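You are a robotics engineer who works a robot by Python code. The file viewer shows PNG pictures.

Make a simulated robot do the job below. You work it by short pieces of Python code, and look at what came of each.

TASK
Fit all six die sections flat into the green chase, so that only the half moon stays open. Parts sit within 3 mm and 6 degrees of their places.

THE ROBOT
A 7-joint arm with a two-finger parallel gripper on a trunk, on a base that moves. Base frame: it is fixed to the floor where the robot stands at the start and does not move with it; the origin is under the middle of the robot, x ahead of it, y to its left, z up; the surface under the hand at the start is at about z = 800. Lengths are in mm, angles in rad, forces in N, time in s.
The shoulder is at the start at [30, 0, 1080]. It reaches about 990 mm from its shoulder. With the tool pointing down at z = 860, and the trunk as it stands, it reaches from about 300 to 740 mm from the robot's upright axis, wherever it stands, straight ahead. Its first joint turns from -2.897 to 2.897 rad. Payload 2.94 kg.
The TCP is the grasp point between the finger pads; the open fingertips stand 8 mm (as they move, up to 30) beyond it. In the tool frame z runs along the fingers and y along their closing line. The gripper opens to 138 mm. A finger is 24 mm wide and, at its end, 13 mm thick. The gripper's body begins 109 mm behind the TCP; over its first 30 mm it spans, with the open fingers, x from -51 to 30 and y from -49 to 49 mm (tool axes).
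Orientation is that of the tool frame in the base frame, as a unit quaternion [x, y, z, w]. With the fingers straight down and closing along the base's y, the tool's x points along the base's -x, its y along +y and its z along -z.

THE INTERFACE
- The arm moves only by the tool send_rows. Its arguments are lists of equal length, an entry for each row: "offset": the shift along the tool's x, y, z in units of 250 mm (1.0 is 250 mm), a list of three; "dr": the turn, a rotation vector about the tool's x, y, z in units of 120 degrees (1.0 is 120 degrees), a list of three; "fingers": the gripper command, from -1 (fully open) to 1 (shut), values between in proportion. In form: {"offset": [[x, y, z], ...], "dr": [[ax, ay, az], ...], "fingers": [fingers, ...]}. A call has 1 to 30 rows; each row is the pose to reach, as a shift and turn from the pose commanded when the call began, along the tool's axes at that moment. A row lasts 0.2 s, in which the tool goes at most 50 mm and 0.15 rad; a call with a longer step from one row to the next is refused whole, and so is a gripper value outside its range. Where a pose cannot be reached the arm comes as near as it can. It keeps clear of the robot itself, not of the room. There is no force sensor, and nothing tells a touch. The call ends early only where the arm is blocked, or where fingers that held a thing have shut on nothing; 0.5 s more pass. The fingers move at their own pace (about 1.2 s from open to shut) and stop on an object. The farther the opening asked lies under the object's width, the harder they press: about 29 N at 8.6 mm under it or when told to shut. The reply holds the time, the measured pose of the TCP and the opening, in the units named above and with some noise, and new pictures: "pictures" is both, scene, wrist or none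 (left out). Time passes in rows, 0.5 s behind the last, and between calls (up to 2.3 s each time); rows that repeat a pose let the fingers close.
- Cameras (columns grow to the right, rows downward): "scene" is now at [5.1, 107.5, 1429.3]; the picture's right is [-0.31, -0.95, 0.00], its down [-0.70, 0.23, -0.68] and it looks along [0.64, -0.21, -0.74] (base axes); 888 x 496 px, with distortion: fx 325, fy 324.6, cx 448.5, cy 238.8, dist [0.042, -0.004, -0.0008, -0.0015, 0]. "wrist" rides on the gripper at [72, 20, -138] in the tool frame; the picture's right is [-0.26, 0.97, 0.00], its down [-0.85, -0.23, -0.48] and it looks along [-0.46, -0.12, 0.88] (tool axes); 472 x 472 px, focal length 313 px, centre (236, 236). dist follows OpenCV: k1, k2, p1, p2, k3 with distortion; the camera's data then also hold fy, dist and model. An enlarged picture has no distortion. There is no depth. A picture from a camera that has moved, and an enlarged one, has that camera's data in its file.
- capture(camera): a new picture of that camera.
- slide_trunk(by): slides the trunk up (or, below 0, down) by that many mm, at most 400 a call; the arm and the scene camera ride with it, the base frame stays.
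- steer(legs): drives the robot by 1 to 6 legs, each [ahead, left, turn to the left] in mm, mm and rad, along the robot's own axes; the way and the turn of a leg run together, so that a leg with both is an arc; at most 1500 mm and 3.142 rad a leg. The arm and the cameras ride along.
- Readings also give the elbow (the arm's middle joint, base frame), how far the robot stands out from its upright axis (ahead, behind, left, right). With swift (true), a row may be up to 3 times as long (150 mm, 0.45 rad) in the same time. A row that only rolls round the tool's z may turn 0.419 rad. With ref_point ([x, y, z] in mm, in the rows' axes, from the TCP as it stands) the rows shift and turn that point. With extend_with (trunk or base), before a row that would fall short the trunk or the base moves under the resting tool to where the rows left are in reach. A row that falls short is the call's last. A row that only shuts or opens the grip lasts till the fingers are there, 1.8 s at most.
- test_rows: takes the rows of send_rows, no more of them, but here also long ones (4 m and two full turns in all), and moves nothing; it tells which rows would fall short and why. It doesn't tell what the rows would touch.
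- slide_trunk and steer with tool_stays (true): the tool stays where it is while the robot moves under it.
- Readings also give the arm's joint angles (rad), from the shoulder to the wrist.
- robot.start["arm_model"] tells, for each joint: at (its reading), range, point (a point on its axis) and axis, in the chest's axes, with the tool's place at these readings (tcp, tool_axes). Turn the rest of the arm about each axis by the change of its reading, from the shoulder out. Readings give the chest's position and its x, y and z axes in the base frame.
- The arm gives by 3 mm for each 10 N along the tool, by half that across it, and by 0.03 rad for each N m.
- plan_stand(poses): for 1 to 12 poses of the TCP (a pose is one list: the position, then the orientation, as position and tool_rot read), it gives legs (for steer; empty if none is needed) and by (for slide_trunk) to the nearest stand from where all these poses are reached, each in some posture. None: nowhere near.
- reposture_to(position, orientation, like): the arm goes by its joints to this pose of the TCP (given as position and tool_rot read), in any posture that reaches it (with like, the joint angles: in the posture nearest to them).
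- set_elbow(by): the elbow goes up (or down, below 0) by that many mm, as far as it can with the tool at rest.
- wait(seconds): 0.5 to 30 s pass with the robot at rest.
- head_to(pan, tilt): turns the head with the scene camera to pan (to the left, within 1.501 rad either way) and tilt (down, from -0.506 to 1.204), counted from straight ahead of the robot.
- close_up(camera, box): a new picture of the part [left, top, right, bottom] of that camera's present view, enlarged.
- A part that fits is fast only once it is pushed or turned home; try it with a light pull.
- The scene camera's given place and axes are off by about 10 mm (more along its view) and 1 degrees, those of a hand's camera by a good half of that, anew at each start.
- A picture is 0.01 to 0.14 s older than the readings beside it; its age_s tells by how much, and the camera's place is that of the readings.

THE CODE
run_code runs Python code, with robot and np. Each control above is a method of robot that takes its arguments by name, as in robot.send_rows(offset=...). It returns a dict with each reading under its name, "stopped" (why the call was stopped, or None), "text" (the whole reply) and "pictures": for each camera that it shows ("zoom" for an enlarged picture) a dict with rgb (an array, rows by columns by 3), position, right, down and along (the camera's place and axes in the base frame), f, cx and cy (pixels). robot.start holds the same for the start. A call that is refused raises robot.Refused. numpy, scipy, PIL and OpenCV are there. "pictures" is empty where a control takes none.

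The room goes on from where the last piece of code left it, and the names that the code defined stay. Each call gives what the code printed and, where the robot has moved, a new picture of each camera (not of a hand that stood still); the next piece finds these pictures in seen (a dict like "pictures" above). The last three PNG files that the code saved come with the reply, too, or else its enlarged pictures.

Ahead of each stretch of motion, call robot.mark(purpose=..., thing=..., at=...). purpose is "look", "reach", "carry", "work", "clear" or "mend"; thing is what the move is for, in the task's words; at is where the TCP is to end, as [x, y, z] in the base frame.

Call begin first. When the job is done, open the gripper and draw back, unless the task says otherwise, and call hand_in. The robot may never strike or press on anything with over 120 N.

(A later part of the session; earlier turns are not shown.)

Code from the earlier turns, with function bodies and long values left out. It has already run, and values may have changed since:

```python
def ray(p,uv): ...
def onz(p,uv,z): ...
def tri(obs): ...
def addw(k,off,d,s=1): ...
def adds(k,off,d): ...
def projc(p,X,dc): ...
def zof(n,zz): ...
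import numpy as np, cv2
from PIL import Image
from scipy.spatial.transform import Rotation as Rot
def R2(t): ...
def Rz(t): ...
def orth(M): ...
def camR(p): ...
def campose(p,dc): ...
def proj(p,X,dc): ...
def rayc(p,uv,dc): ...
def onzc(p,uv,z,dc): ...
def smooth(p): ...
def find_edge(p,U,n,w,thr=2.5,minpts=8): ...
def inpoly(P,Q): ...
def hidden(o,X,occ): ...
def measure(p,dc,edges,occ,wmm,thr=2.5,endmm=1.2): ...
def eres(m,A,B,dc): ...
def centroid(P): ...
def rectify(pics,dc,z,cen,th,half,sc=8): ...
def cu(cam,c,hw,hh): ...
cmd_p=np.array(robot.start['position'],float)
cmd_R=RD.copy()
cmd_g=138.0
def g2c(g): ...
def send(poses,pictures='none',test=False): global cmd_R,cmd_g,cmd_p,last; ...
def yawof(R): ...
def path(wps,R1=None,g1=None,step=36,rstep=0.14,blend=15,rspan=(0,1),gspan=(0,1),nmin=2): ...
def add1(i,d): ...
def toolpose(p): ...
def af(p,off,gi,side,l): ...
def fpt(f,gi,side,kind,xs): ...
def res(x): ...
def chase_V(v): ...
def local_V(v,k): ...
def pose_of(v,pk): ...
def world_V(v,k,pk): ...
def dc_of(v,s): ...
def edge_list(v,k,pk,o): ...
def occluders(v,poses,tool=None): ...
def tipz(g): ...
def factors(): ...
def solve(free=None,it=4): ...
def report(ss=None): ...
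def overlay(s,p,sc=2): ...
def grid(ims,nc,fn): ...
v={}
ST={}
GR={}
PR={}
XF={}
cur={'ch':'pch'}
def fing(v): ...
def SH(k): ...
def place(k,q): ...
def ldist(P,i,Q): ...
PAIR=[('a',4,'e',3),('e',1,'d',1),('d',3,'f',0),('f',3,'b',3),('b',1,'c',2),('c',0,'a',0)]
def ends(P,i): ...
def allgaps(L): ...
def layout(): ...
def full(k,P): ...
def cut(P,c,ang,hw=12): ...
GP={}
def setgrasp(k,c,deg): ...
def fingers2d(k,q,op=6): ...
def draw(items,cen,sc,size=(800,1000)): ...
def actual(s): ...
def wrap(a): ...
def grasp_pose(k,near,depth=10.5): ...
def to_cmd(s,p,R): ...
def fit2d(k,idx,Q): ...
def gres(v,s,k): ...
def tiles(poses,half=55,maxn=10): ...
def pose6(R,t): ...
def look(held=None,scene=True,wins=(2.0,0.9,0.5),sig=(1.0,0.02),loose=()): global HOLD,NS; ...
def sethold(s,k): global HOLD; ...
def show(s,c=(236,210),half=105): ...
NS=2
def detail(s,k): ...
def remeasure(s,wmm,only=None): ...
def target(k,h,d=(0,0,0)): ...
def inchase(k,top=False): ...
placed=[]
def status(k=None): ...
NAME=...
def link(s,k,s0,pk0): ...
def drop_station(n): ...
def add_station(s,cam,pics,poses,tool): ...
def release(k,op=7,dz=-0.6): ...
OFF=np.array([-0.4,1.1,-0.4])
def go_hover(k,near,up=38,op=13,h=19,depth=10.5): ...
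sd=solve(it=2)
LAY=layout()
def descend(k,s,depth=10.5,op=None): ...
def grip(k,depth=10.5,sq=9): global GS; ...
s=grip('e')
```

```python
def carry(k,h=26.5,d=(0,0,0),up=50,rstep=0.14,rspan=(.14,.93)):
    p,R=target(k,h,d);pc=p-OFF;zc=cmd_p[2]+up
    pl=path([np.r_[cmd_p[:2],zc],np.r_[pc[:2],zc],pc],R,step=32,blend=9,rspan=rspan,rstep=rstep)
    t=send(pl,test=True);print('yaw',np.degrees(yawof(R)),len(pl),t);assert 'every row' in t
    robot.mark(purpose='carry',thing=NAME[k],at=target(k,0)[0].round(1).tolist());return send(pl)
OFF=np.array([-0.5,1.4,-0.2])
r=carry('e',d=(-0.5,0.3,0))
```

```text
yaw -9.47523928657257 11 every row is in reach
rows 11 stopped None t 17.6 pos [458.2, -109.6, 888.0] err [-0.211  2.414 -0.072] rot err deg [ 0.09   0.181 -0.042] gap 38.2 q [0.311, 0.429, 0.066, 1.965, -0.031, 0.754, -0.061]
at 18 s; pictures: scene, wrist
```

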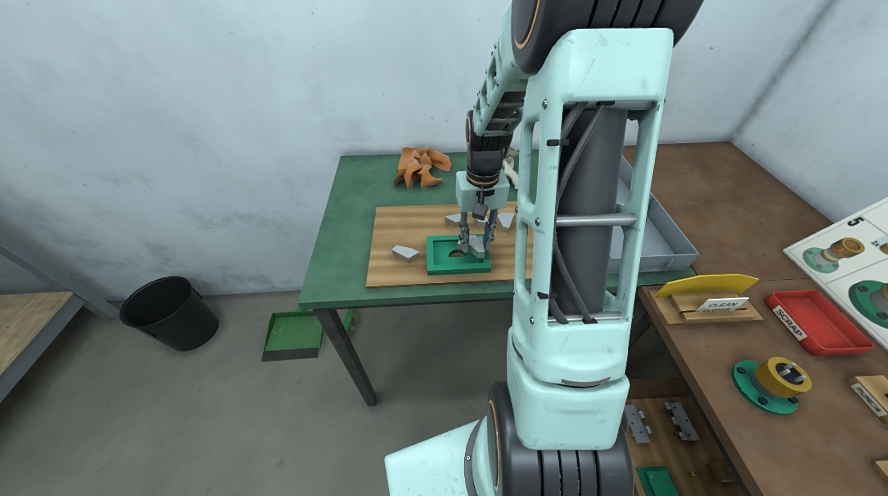

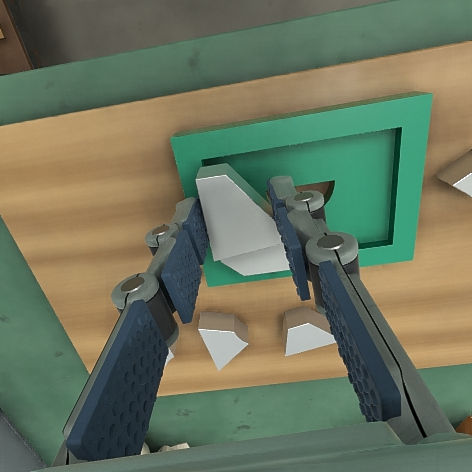

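```python
def check(k,glob=False):
    s=look(k,sig=(0.6,0.004),loose=placed);link(s,k,*GS)
    if glob:
        global LAY
        sd=solve(it=2);report([s]);LAY=layout();sethold(s,k);print('off',actual(s)[0]-cmd_p)
    status();status(k);show(s,half=130);return s
s=check('e',True)
```

```text
w12 ch:32/0.02/0.18 a:5/0.01/0.02 c:8/0.03/0.11 d:11/0.05/0.08 e:10/0.04/0.10 f:5/0.02/0.05
s12 ch:10/0.04/0.22 b:5/0.07/0.15 c:2/0.11/0.15 d:3/0.09/0.12 e:6/0.07/0.24 f:6/0.02/0.06
w12 tool [ 457.703 -110.491  888.106] off cmd [-0.708  1.523  0.033] rot off [ 0.119  0.151 -0.055] st [-0.156  0.01  -0.737] [ 0.004 -0.097 -0.09 ]
 held [ 460.974 -112.826  847.94 ] tilt,yaw [ 0.404  0.093 23.572] sd [0.121 0.102 0.214] [0.186 0.175 0.178] | change in hand [-0.025  0.093  0.079] [-0.291 -0.01   0.055]
w12 ch:32/0.02/0.18 a:5/0.01/0.02 c:8/0.02/0.08 d:11/0.05/0.10 e:10/0.04/0.10 f:5/0.02/0.03
wall gap, seam [0.757 0.552] max res 0.08624722821345565
off [-0.597  1.604 -0.094]
a from its place [ 0.671 -0.001] deg 0.19 above floor 0.0
{'a-w2': [0.12, 0.12], 'a-w3': [0.26, 0.21], 'a-w4': [0.77, 0.74]}
e from its place [-0.952  0.484] deg -0.12 above floor 26.81
{'e-w4': [1.2, 1.3], 'e-w0': [-0.22, -0.18], 'a-e': [2.0, 2.24]}
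at 18 s; pictures: ov.png
```

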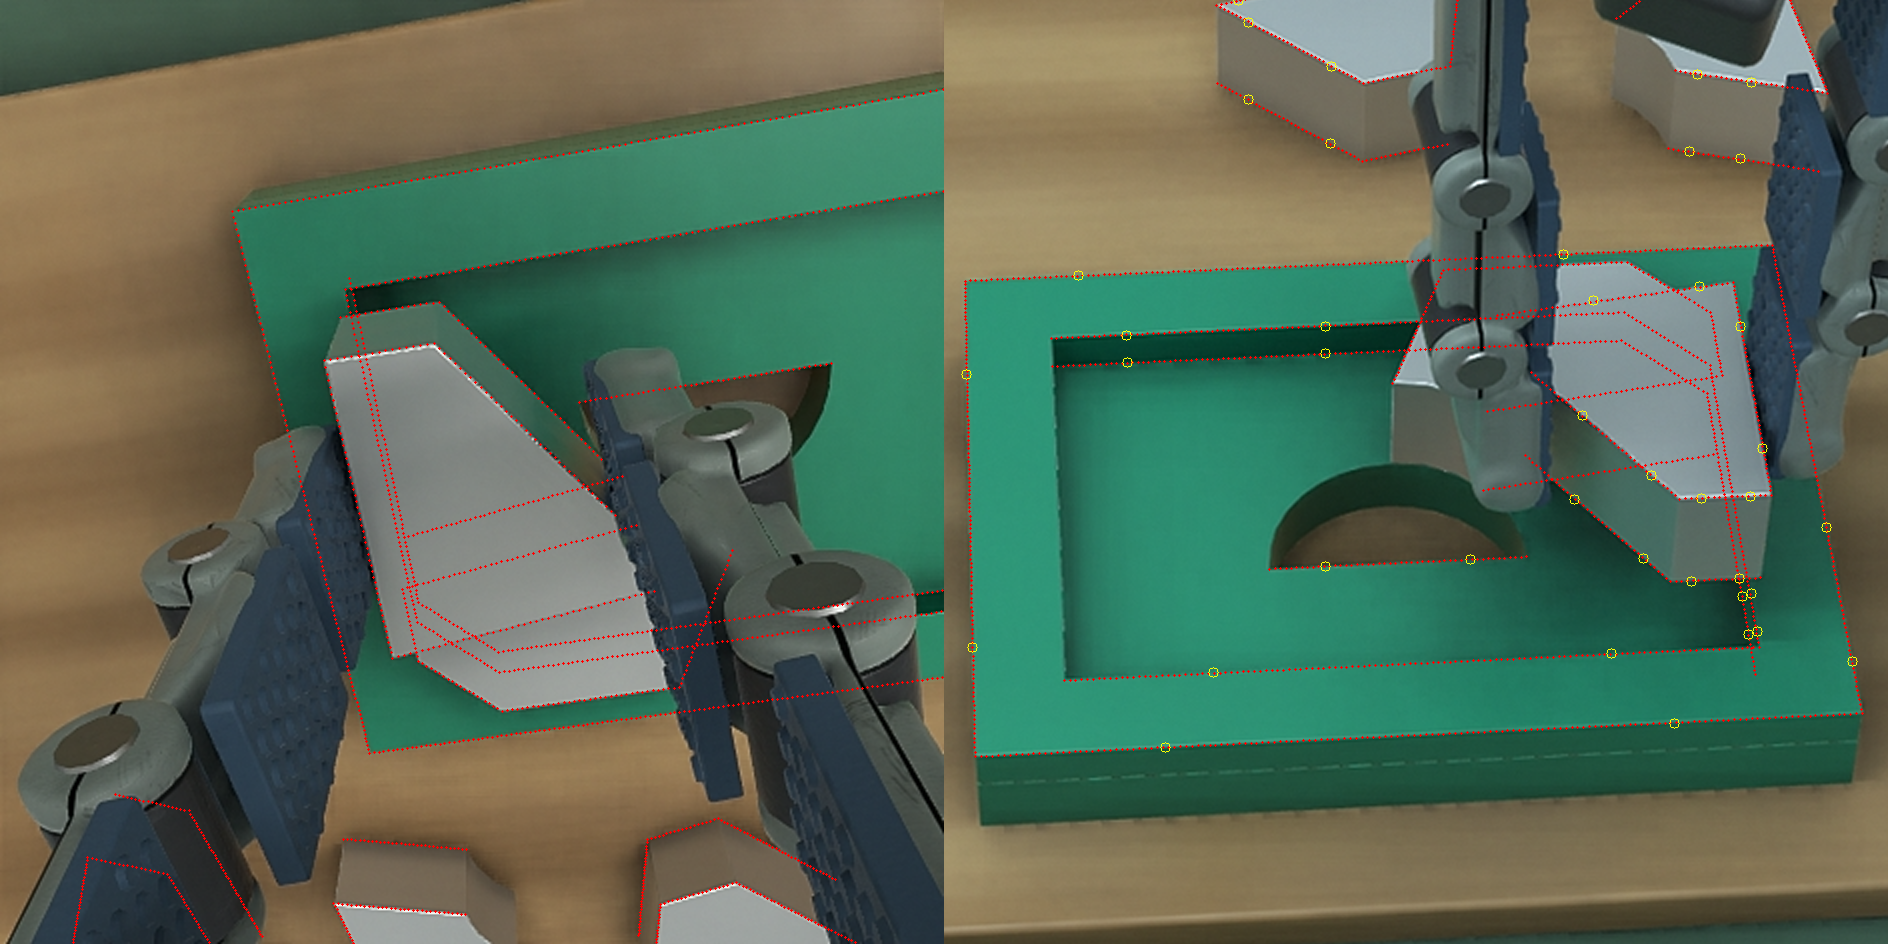

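```python
def lower(k,s,h,d=(0,0,0),fr=(0.15,0.5,0.85,1)):
    p,R=target(k,h,d);pc,Rc=to_cmd(s,p,R);dz=pc[2]-cmd_p[2];print('move',pc-cmd_p,np.degrees(Rot.from_matrix(Rc@cmd_R.T).as_rotvec()))
    return send([(pc-[0,0,dz*(1-f)],Rc,cmd_g) for f in fr])
r=lower('e',s,10.5,(0.1,0.2,0))
```

```text
move [  0.865  -0.296 -16.33 ] [-0.363 -0.107  0.12 ]
rows 4 stopped None t 18.7 pos [459.3, -109.2, 871.1] err [ 0.024  3.11  -0.643] rot err deg [-0.145 -0.008 -0.163] gap 38.2 q [0.297, 0.461, 0.058, 1.977, -0.047, 0.703, -0.042]
at 19 s; pictures: scene, wrist
```

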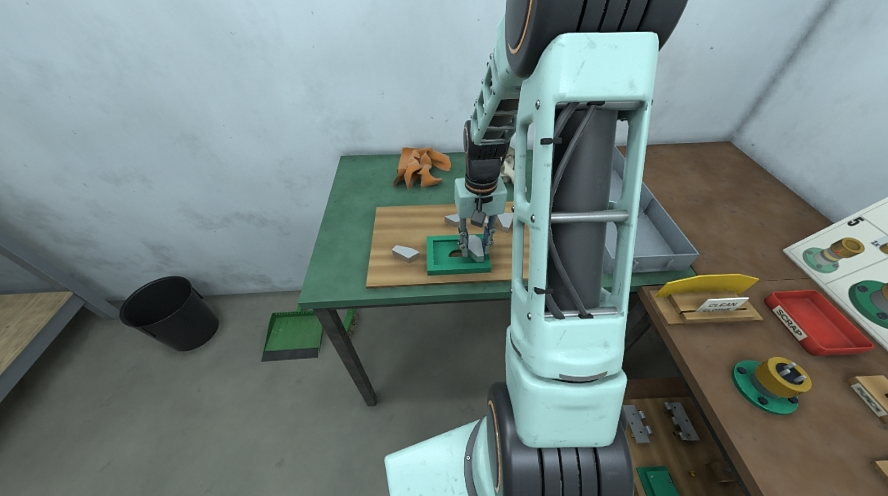

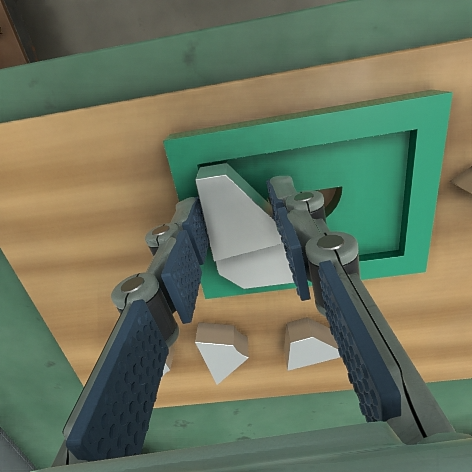

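```python
s=check('e')
```

```text
w13 ch:28/0.02/0.17 a:4/0.03/0.06 c:7/0.02/0.05 d:17/0.04/0.25 e:11/0.06/0.16 f:1/0.03/0.04
s13 ch:8/0.04/0.14 a:2/0.07/0.10 b:5/0.08/0.13 c:1/0.03/0.04 d:4/0.08/0.12 e:6/0.04/0.23 f:6/0.03/0.06
w13 tool [ 459.295 -110.05   871.161] off cmd [ 0.019  2.26  -0.582] rot off [-0.162 -0.029 -0.186] st [ 0.23   0.622 -0.6  ] [0.031 0.053 0.013]
 held [ 462.599 -112.88   831.048] tilt,yaw [-0.324 -0.091 23.658] sd [0.117 0.103 0.218] [0.19  0.174 0.191] | change in hand [-0.019 -0.078  0.225] [ 0.032  0.068 -0.156]
a from its place [ 0.669 -0.107] deg 0.0 above floor 0.0
{'a-w2': [0.06, 0.17], 'a-w3': [0.18, 0.2], 'a-w4': [0.65, 0.68]}
e from its place [0.715 0.731] deg 0.03 above floor 9.81
{'e-w4': [1.51, 1.47], 'e-w0': [1.49, 1.49], 'a-e': [0.41, 0.4]}
at 19 s; pictures: ov.png
```

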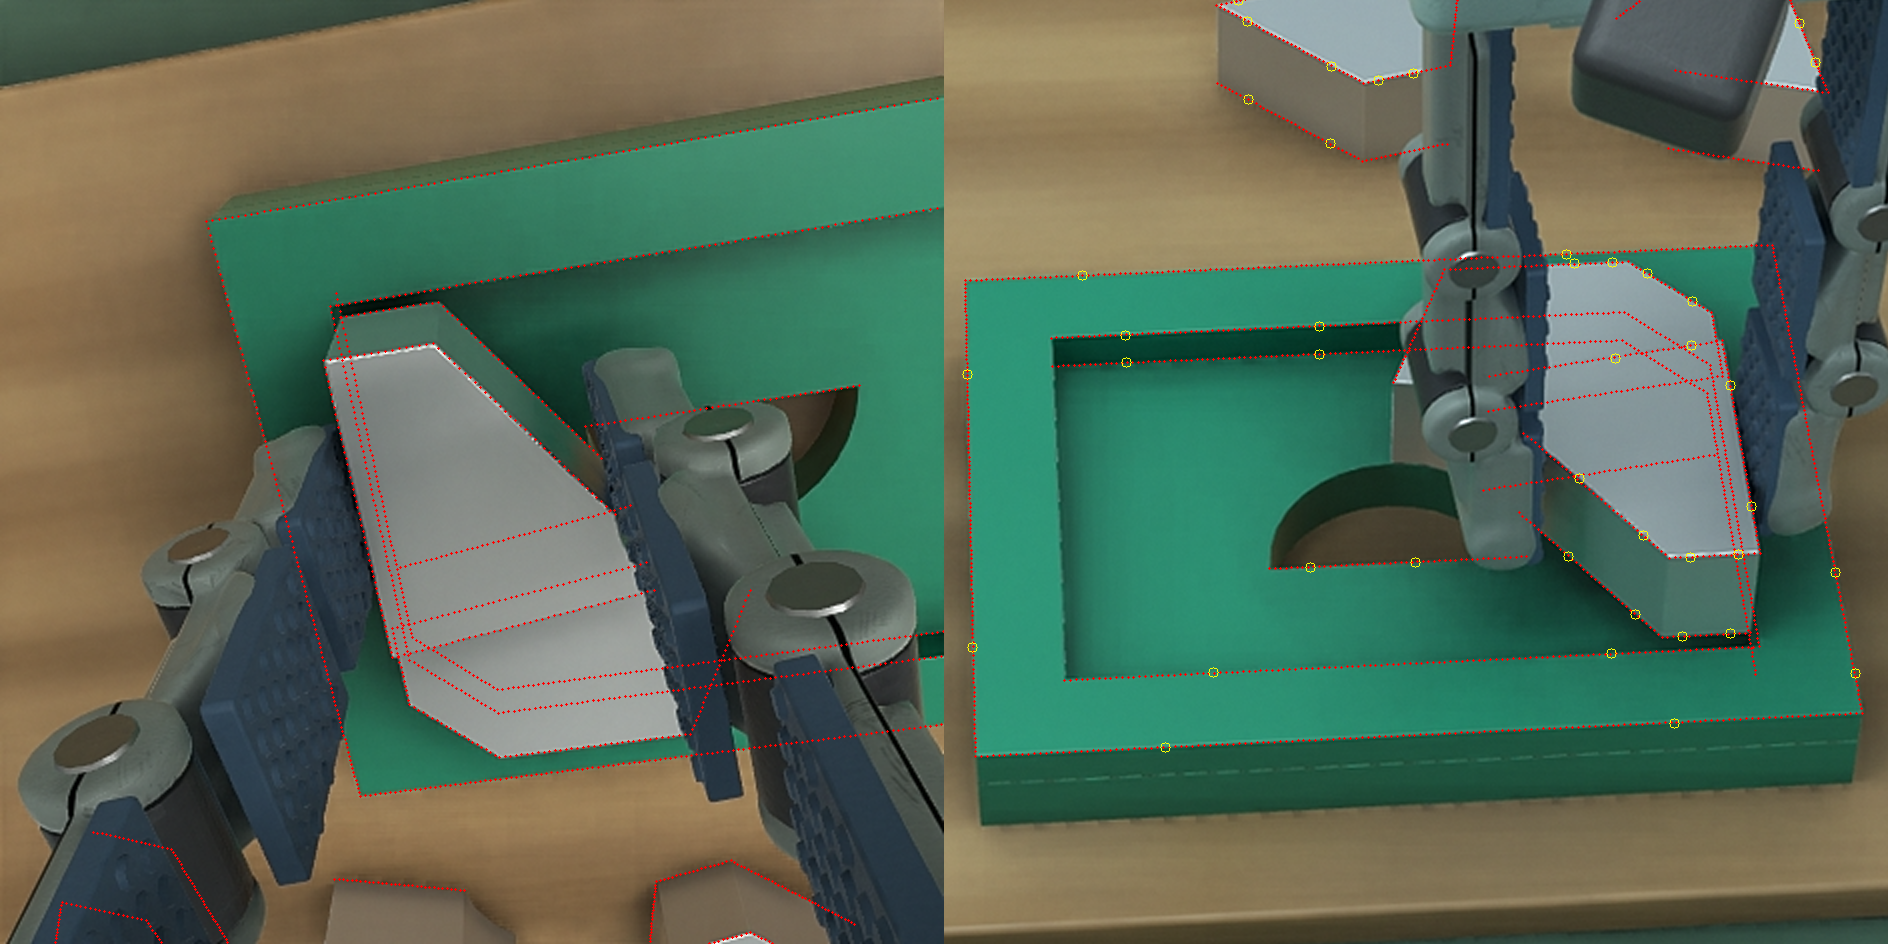

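```python
def seat(k,s,steps,rot=0.0):
    """steps: (height above floor, share of the sideways correction, aim offset); rot: share of the turn corrected"""
    pa,Ra=actual(s);Rp,tp=pose_of(v,cur[k]);c=v[cur['ch']];rows=[]
    for h,f,d in steps:
        q=LAY[k]+np.array(d);rv=Rot.from_matrix(Rz(c[2]+q[2])@Rp.T).as_rotvec()*rot;dR=Rot.from_rotvec(rv).as_matrix()
        t=np.r_[tp[:2]+f*(c[:2]+R2(c[2])@q[:2]-tp[:2]),v['z'][0]+v['z'][3]+h]
        rows.append((cmd_p+(t-dR@(tp-pa))-pa,dR@cmd_R,cmd_g))
    print('move',rows[-1][0]-cmd_p,np.degrees(rv));return send(rows)
d=(-0.1,-0.3,0)
r=seat('e',s,[(7,0,d),(4,0,d),(1.5,1,d),(0.2,1,d)])
```

```text
move [-1.051 -0.789 -9.61 ] [ 0.  0. -0.]
rows 4 stopped None t 19.9 pos [457.6, -111.8, 862.0] err [-0.625  1.299 -0.132] rot err deg [ 0.074 -0.141 -0.162] gap 38.2 q [0.304, 0.476, 0.059, 1.984, -0.044, 0.679, -0.052]
at 20 s; pictures: scene, wrist
```

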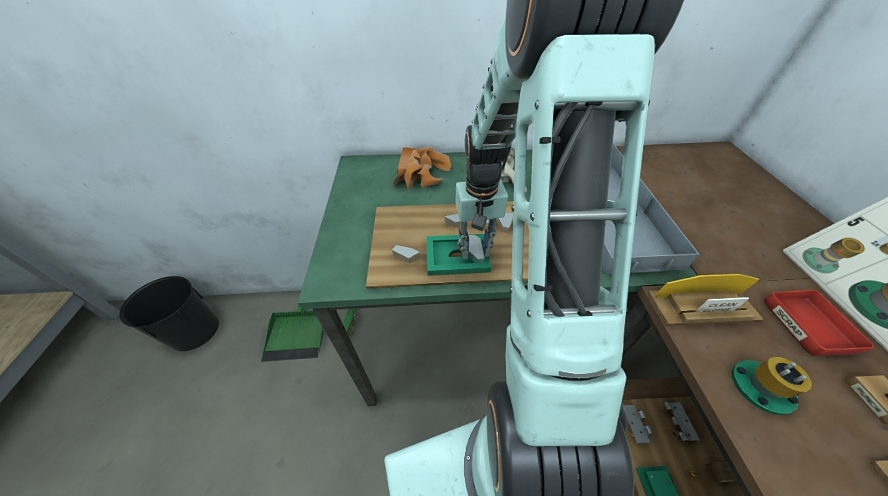

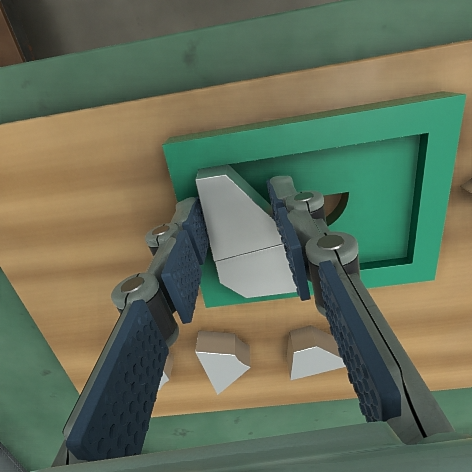

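```python
s=check('e')
```

```text
w14 ch:27/0.02/0.14 a:8/0.06/0.41 c:7/0.04/0.11 d:15/0.03/0.10 e:11/0.04/0.17 f:1/0.03/0.04
s14 ch:8/0.03/0.13 a:3/0.07/0.36 b:5/0.08/0.15 c:1/0.27/0.44 d:4/0.07/0.11 e:5/0.05/0.57 f:6/0.03/0.07
w14 tool [ 458.545 -111.475  862.186] off cmd [0.32  1.624 0.054] rot off [ 0.067 -0.106 -0.055] st [ 1.224 -0.051 -1.716] [-0.026  0.058 -0.088]
 held [ 462.091 -114.177  821.85 ] tilt,yaw [-0.059 -0.266 23.666] sd [0.137 0.104 0.222] [0.191 0.178 0.202] | change in hand [-0.187 -0.01   0.217] [-0.052 -0.091  0.122]
a from its place [ 0.636 -0.198] deg -0.37 above floor 0.0
{'a-w2': [-0.03, 0.3], 'a-w3': [0.13, 0.27], 'a-w4': [0.54, 0.66]}
e from its place [ 0.555 -0.653] deg 0.04 above floor 0.61
{'e-w4': [0.13, 0.09], 'e-w0': [1.33, 1.33], 'a-e': [0.81, 0.53]}
at 20 s; pictures: ov.png
```

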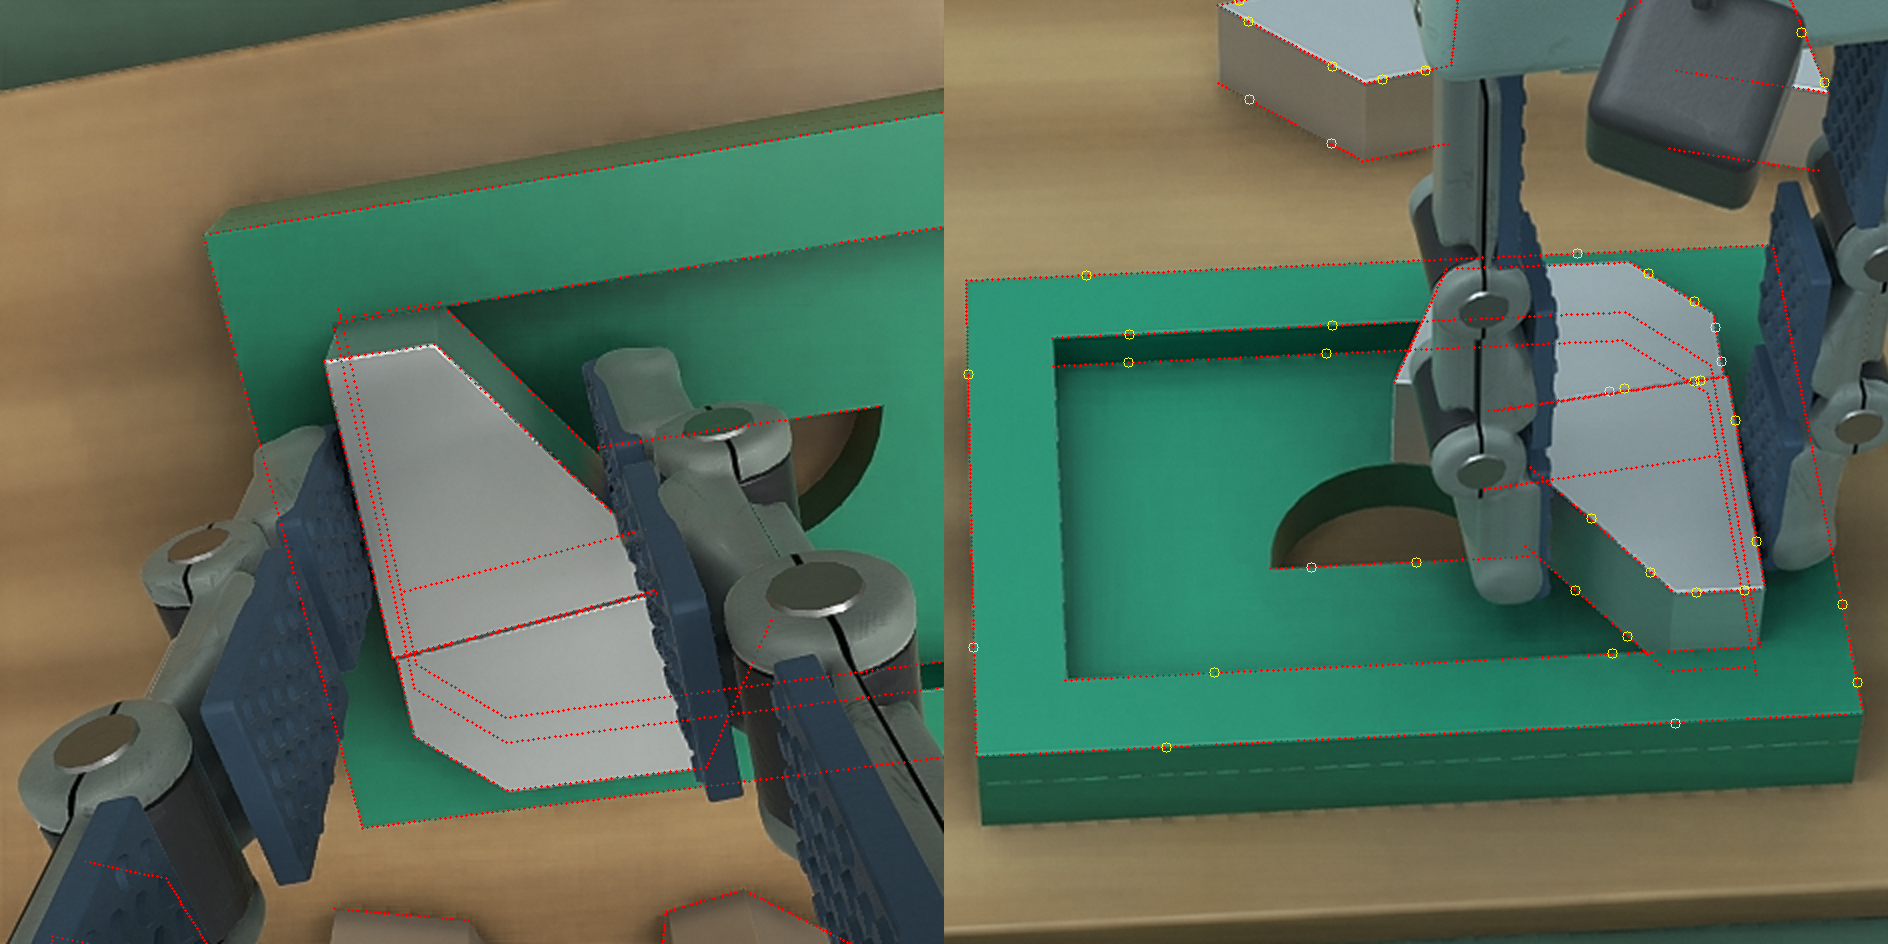

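```python
setgrasp('c',(22,15.5),0)
release('e');PR[cur['e']]=(v[cur['e']].copy(),np.array([1,1,.03]))
OFF=np.array([-0.4,1.8,0.])
r=go_hover('c',0,op=12)
```

```text
c centre [22.054 15.5  ] width 34.9 contacts 1.4 -12.0 com [ 4.6 -2.2]
rows 2 stopped None t 20.6 pos [457.6, -112.2, 861.9] err [-0.625  0.899  0.368] rot err deg [-0.041 -0.131 -0.162] gap 45.3 q [0.304, 0.478, 0.058, 1.984, -0.045, 0.679, -0.051]
yaw -7.097843617338958 6 every row is in reach
rows 6 stopped None t 22.3 pos [581.5, -174.0, 869.3] err [-0.53   1.309  0.133] rot err deg [-0.    -0.     0.102] gap 45.3 q [0.342, 0.761, 0.056, 1.433, -0.047, 0.949, -0.154]
at 22 s; pictures: scene, wrist
```

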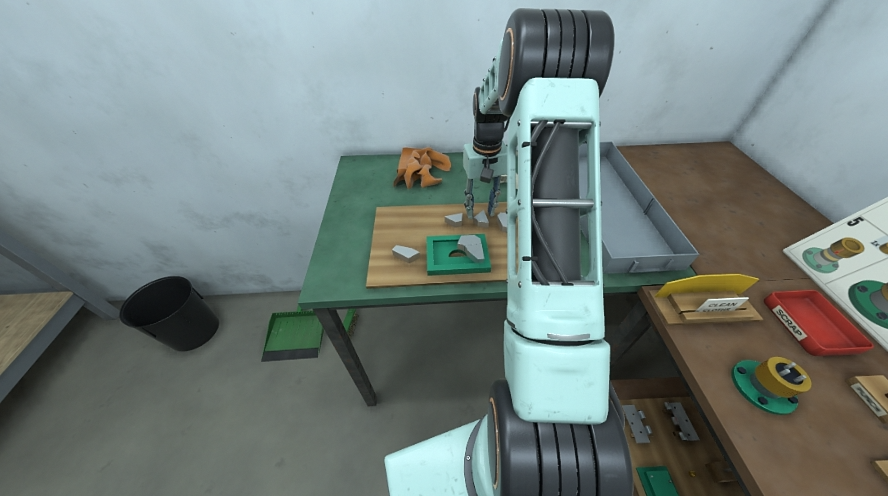

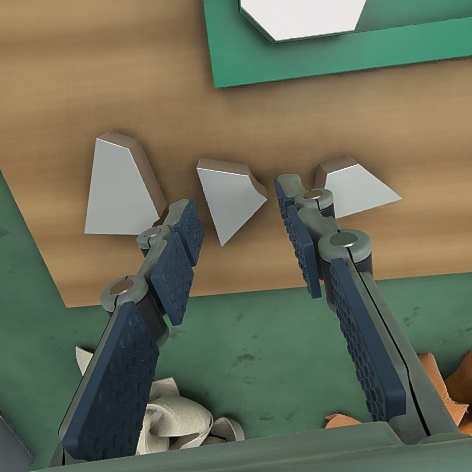

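```python
s=look(loose=placed);sd=solve(it=2);remeasure(s,0.5);sd=solve(it=1);report([s]);LAY=layout();status();show(s)
setgrasp('c',(22,15.5),0)
```

```text
w15 ch:12/0.10/0.45 a:4/0.18/0.38 b:11/0.03/0.11 c:4/0.02/0.09 d:5/0.05/0.14
s15 ch:13/0.04/0.13 a:10/0.08/0.23 b:9/0.08/0.44 c:7/0.07/0.19 d:12/0.08/0.21 e:7/0.25/0.42 f:6/0.04/0.08
w15 tool [ 579.792 -173.256  869.733] off cmd [-2.238  2.053  0.565] rot off [-0.026 -0.05   0.222] st [0.297 0.1   0.327] [-0.014  0.026  0.027]
w15 ch:12/0.10/0.44 a:6/0.08/0.32 b:11/0.03/0.10 c:4/0.01/0.08 d:5/0.05/0.13
wall gap, seam [0.726 0.577] max res 0.06621693262544337
a from its place [ 0.527 -0.226] deg -0.49 above floor -0.0
e from its place [ 0.738 -0.46 ] deg -0.46 above floor -0.0
{'a-w2': [0.02, 0.39], 'a-w3': [0.17, 0.29], 'a-w4': [0.51, 0.62], 'e-w4': [0.07, 0.49], 'e-w0': [1.32, 1.47], 'a-e': [0.36, 0.3]}
c centre [22.087 15.5  ] width 34.9 contacts 1.4 -12.0 com [ 4.6 -2.2]
at 22 s; pictures: ov.png
```

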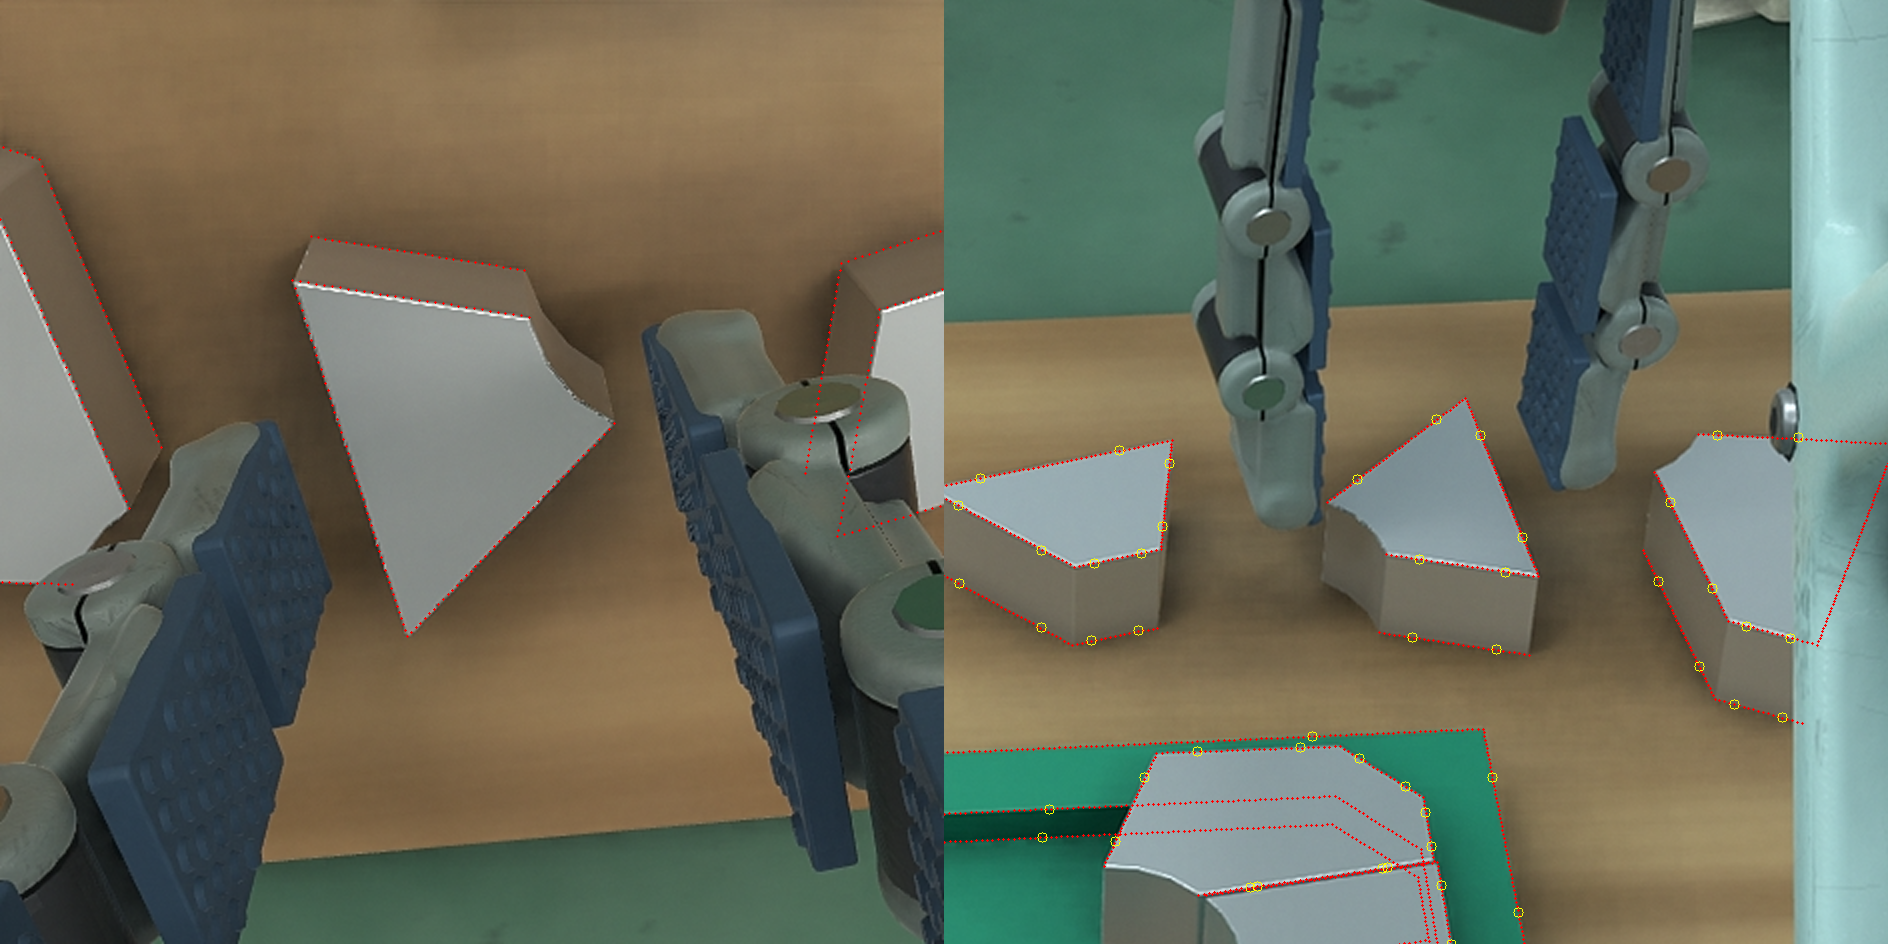

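```python
def newposes(n,stations=(),keys=None):
    """fresh pose blocks for the chase and the seated sections, loosely tied to the last ones"""
    oc=cur['ch'];nc='pch%d'%n;v[nc]=v[oc].copy();cur['ch']=nc
    XF[nc]=(lambda v_,a=nc,b=oc:(v[a]-v[b])/[.3,.3,.004],[nc,oc],False)
    for k in (placed if keys is None else keys):
        o=cur[k];nk='inn%d'%n+k;v[nk]=v[o].copy();cur[k]=nk
        def rel(p,c): return np.r_[(v[p][:2]-v[c][:2])@R2(v[c][2]),v[p][2]-v[c][2]]
        sg=np.array([.15,.15,.005])*(1 if o.startswith('inn') else 4)
        XF[nk]=(lambda v_,nk=nk,o=o,nc=nc,oc=oc,sg=sg:(rel(nk,nc)-rel(o,oc))/sg,[nk,o,nc,oc],False)
    for q in stations:
        for k in ['ch']+list(placed if keys is None else keys): ST[q]['poses'][k]=cur[k]
SEAM={}
for k,i,m,j in PAIR: SEAM[(k,i)]=m;SEAM[(m,j)]=k
_remeasure2=remeasure
def remeasure(s,wmm,only=None):
    _remeasure2(s,wmm,only);P=ST[s]['poses']
    for k in P:
        if k=='ch' or (s,k) not in GR or (only and k not in only): continue
        G=GR[(s,k)];w=[];t=pose_of(v,P[k])[1]
        for m in G['ms']:
            o=SEAM.get((k,m['key'][0]));near=False
            if o in P:
                u=pose_of(v,P[o])[1];near=min(t[2],u[2])>v['z'][0]+8 and abs(t[2]-u[2])<3
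            w.append(5 if near else 1)
        G['sg']=G['sg']*np.repeat(w,2)
newposes(14,['w14','s14'],['a']);newposes(15,['w15','s15'])
for it in range(2):
    for q in('w14','s14','w15','s15'): remeasure(q,0.7-0.2*it)
    sd=solve(it=2)
report(['w13','w14','s14','w15','s15']);LAY=layout();status()
for b in('pch','pch14','pch15'): print(b,v[b][:2],np.degrees(v[b][2]))
print(v['z'],v['cd'],v['w'])
```

```text
w13 ch:28/0.02/0.17 a:4/0.03/0.05 c:7/0.03/0.05 d:17/0.04/0.26 e:11/0.08/0.12 f:1/0.02/0.02
w14 ch:27/0.03/0.16 a:8/0.04/0.39 c:7/0.04/0.06 d:15/0.04/0.12 e:11/0.03/0.12 f:1/0.02/0.03
s14 ch:8/0.03/0.13 a:3/0.07/0.46 b:5/0.05/0.23 c:1/0.27/0.40 d:4/0.05/0.16 e:5/0.08/0.57 f:6/0.04/0.11
w15 ch:12/0.08/0.42 a:7/0.10/0.24 b:11/0.03/0.11 c:4/0.02/0.08 d:5/0.05/0.13
s15 ch:13/0.05/0.11 a:10/0.19/0.39 b:9/0.06/0.56 c:7/0.06/0.22 d:12/0.10/0.21 e:7/0.04/0.76 f:6/0.05/0.08
wall gap, seam [0.737 0.575] max res 0.05482736906588581
a from its place [ 0.274 -0.138] deg -0.41 above floor -0.0
e from its place [ 0.232 -0.631] deg 0.08 above floor -0.0
{'a-w2': [0.31, 0.63], 'a-w3': [0.43, 0.55], 'a-w4': [0.58, 0.7], 'e-w4': [0.13, 0.08], 'e-w0': [0.99, 1.0], 'a-e': [0.85, 0.45]}
pch [485.1   -74.897] -14.762235371718791
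pch14 [485.112 -74.987] -14.762814555845065
pch15 [485.093 -74.886] -14.81774202710237
[809.34   21.387  19.557  11.88 ] [ 40.248  60.176  14.188  55.791  75.782 -11.067  23.   ] [-0.769  2.623  7.26   0.004  0.001 -0.014  0.001]
at 22 s; pictures: none, as the robot has not moved
```

```python
detail('w15','ch');detail('w15','a');detail('s15','a');detail('s15','e')
p=ST['s15']['pics'][0];a=overlay('s15',p,4)[400:1500,1500:2900];b=cv2.resize(p['rgb'],None,fx=4,fy=4,interpolation=cv2.INTER_CUBIC)[400:1500,1500:2900]
Image.fromarray(np.hstack([a[:,200:1200],b[:,200:1200]])).save('g1.png')
z=cu('wrist',(290,90),90,90);grid([overlay('w15',z),cv2.resize(z['rgb'],None,fx=2,fy=2)],2,'ov.png')
```

```text
w15 ch (2, 3) [-0.075 -0.069] 37 35 0
w15 ch (3, 4) [-0.027 -0.01 ] 49 24 0
w15 ch (4, 0) [-0.418 -0.418] 12 42 0
w15 ch (12, 13) [0.153 0.176] 102 23 0
w15 ch (13, 10) [0.034 0.079] 123 17 0
w15 ch (2, 3) [ 0.067 -0.087] 84 31 0
w15 ch (12, 13) [0.085 0.129] 119 25 0
w15 ch (2, 3) [0.022 0.08 ] 118 21 0
w15 ch (12, 13) [0.048 0.086] 117 32 0
w15 ch (2, 3) [-0.107 -0.067] 87 33 0
w15 ch (3, 4) [-0.03 -0.01] 31 23 0
w15 ch (12, 13) [0.125 0.16 ] 122 24 0
w15 a (1, 2) [-0.048  0.029] 34 88 1
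w15 a (2, 3) [-0.235 -0.159] 52 76 1
w15 a (0, 1) [-0.111 -0.083] 35 93 0
w15 a (1, 2) [-0.228 -0.098] 57 89 1
w15 a (0, 1) [-0.08  -0.072] 11 93 0
w15 a (1, 2) [-0.203 -0.01 ] 85 89 1
w15 a (2, 3) [-0.24  -0.185] 37 78 1
s15 a (0, 1) [0.139 0.197] 15 78 0.0
s15 a (1, 2) [0.244 0.338] 22 48 0.0
s15 a (2, 3) [0.19  0.235] 12 50 0.0
s15 a (3, 4) [-0.007  0.066] 10 53 0.0
s15 a (4, 5) [-0.247 -0.12 ] 29 65 0.5
s15 a (0, 1) [0.161 0.231] 15 77 0.0
s15 a (1, 2) [0.254 0.389] 22 49 0.0
s15 a (2, 3) [0.19  0.247] 12 50 0.0
s15 a (3, 4) [0.    0.048] 10 56 0.0
s15 a (4, 5) [-0.252 -0.121] 29 67 0.5
s15 e (0, 1) [0.023 0.009] 11 73 0.5
s15 e (1, 2) [0.019 0.067] 23 53 0.5
s15 e (6, 7) [-0.058 -0.005] 19 21 0.0
s15 e (3, 4) [0.76  0.707] 29 67 0.0
s15 e (4, 0) [0.038 0.045] 26 66 0.0
s15 e (3, 4) [0.752 0.714] 29 68 0.0
s15 e (4, 0) [0.013 0.018] 13 63 0.0
at 22 s; pictures: g1.png, ov.png
```

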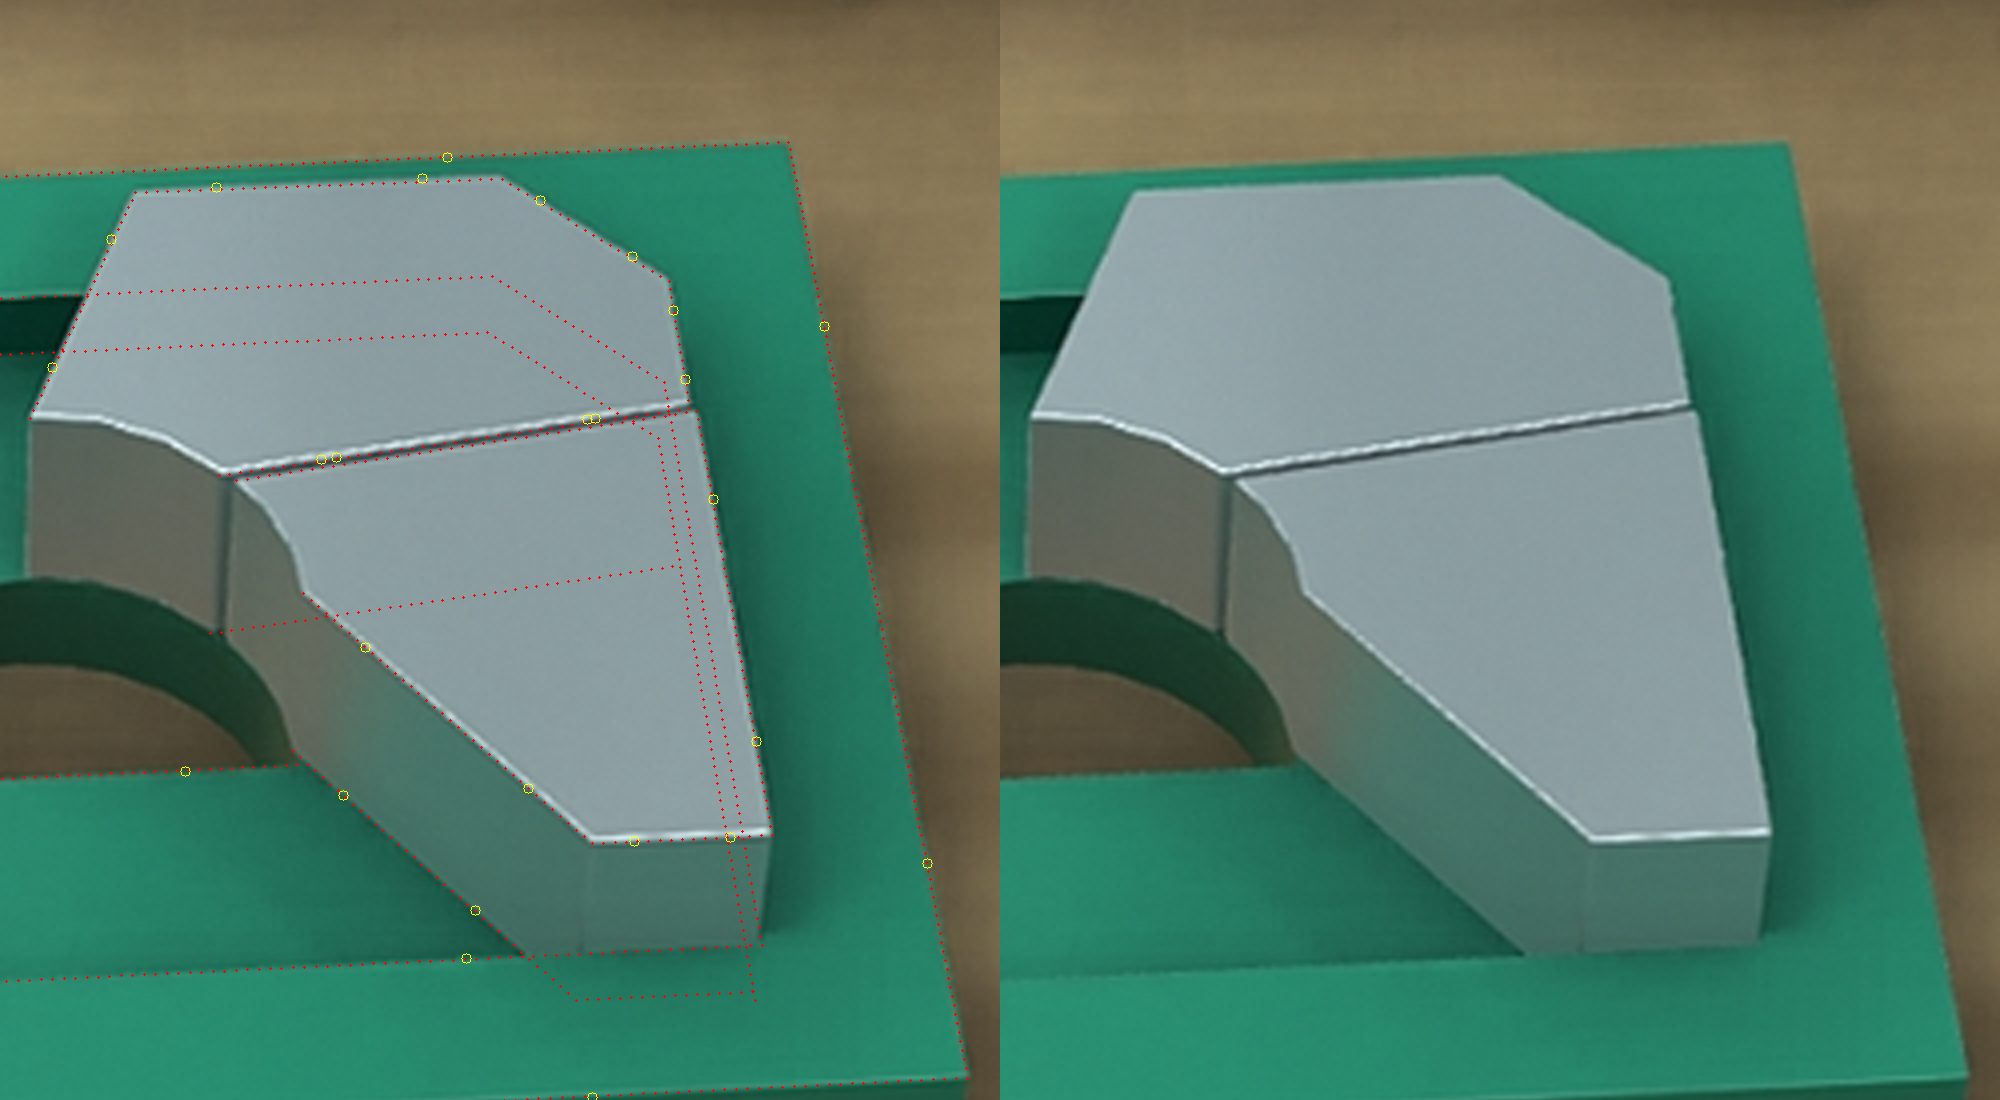

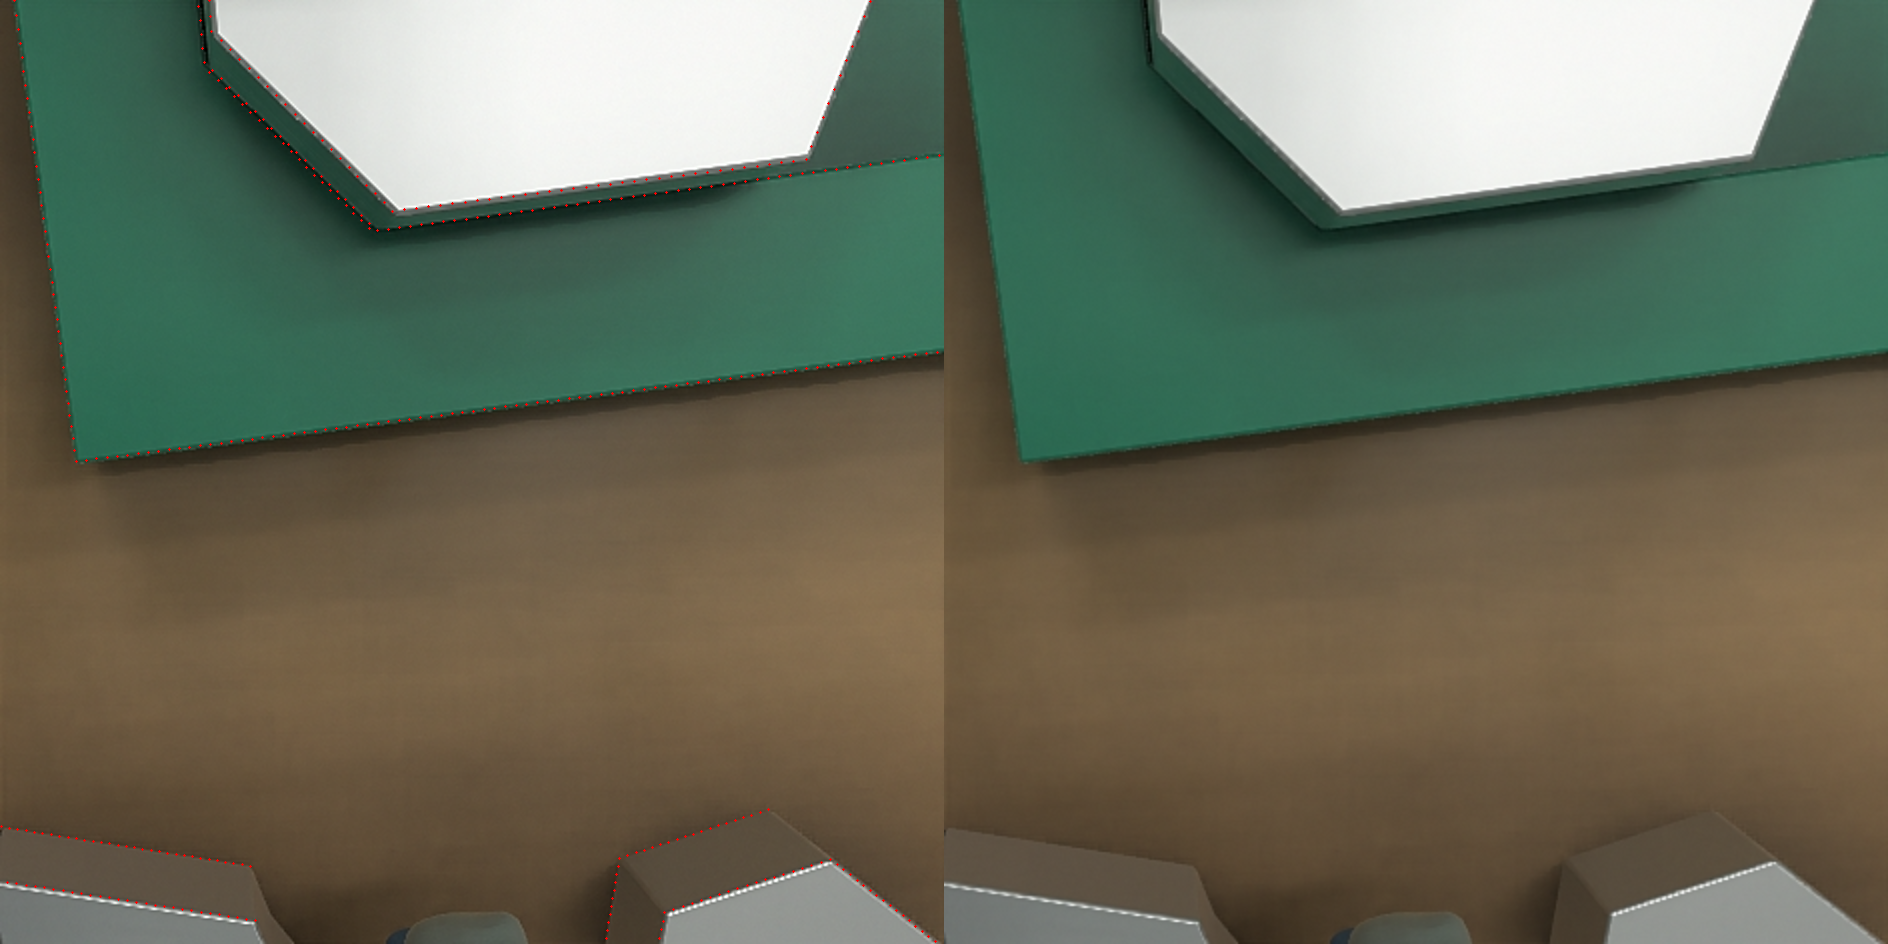

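```python
_remeasure3=remeasure
def remeasure(s,wmm,only=None):
    _remeasure3(s,wmm,only);P=ST[s]['poses']
    if s[0]!='w': return
    o,_=campose(ST[s]['pics'][0],dc_of(v,s))
    for k in P:
        if k=='ch' or (s,k) not in GR or (only and k not in only): continue
        G=GR[(s,k)];V=world_V(v,k,P[k]);w=[]
        for m in G['ms']:
            d=o-V[list(m['key'])].mean(0);w.append(6 if (m['g']>62 and d[2]/np.linalg.norm(d)>0.965) else 1)
        G['sg']=G['sg']*np.repeat(w,2)
remeasure('w15',0.5);sd=solve(it=2);LAY=layout();status()
r=descend('c','w15')
```

```text
wall gap, seam [0.744 0.561] max res 0.06256624068612604
a from its place [ 0.635 -0.285] deg -0.48 above floor 0.0
e from its place [ 0.29  -0.682] deg 0.1 above floor 0.0
{'a-w2': [-0.06, 0.3], 'a-w3': [0.06, 0.22], 'a-w4': [0.45, 0.58], 'e-w4': [0.09, 0.03], 'e-w0': [1.06, 1.06], 'a-e': [1.15, 0.69]}
move [  1.943  -0.243 -19.571]
rows 3 stopped None t 23.2 pos [581.7, -172.8, 849.0] err [-2.273  2.752 -0.596] rot err deg [-0.151 -0.19  -0.173] gap 45.3 q [0.337, 0.794, 0.051, 1.435, -0.047, 0.913, -0.141]
at 23 s; pictures: scene, wrist
```

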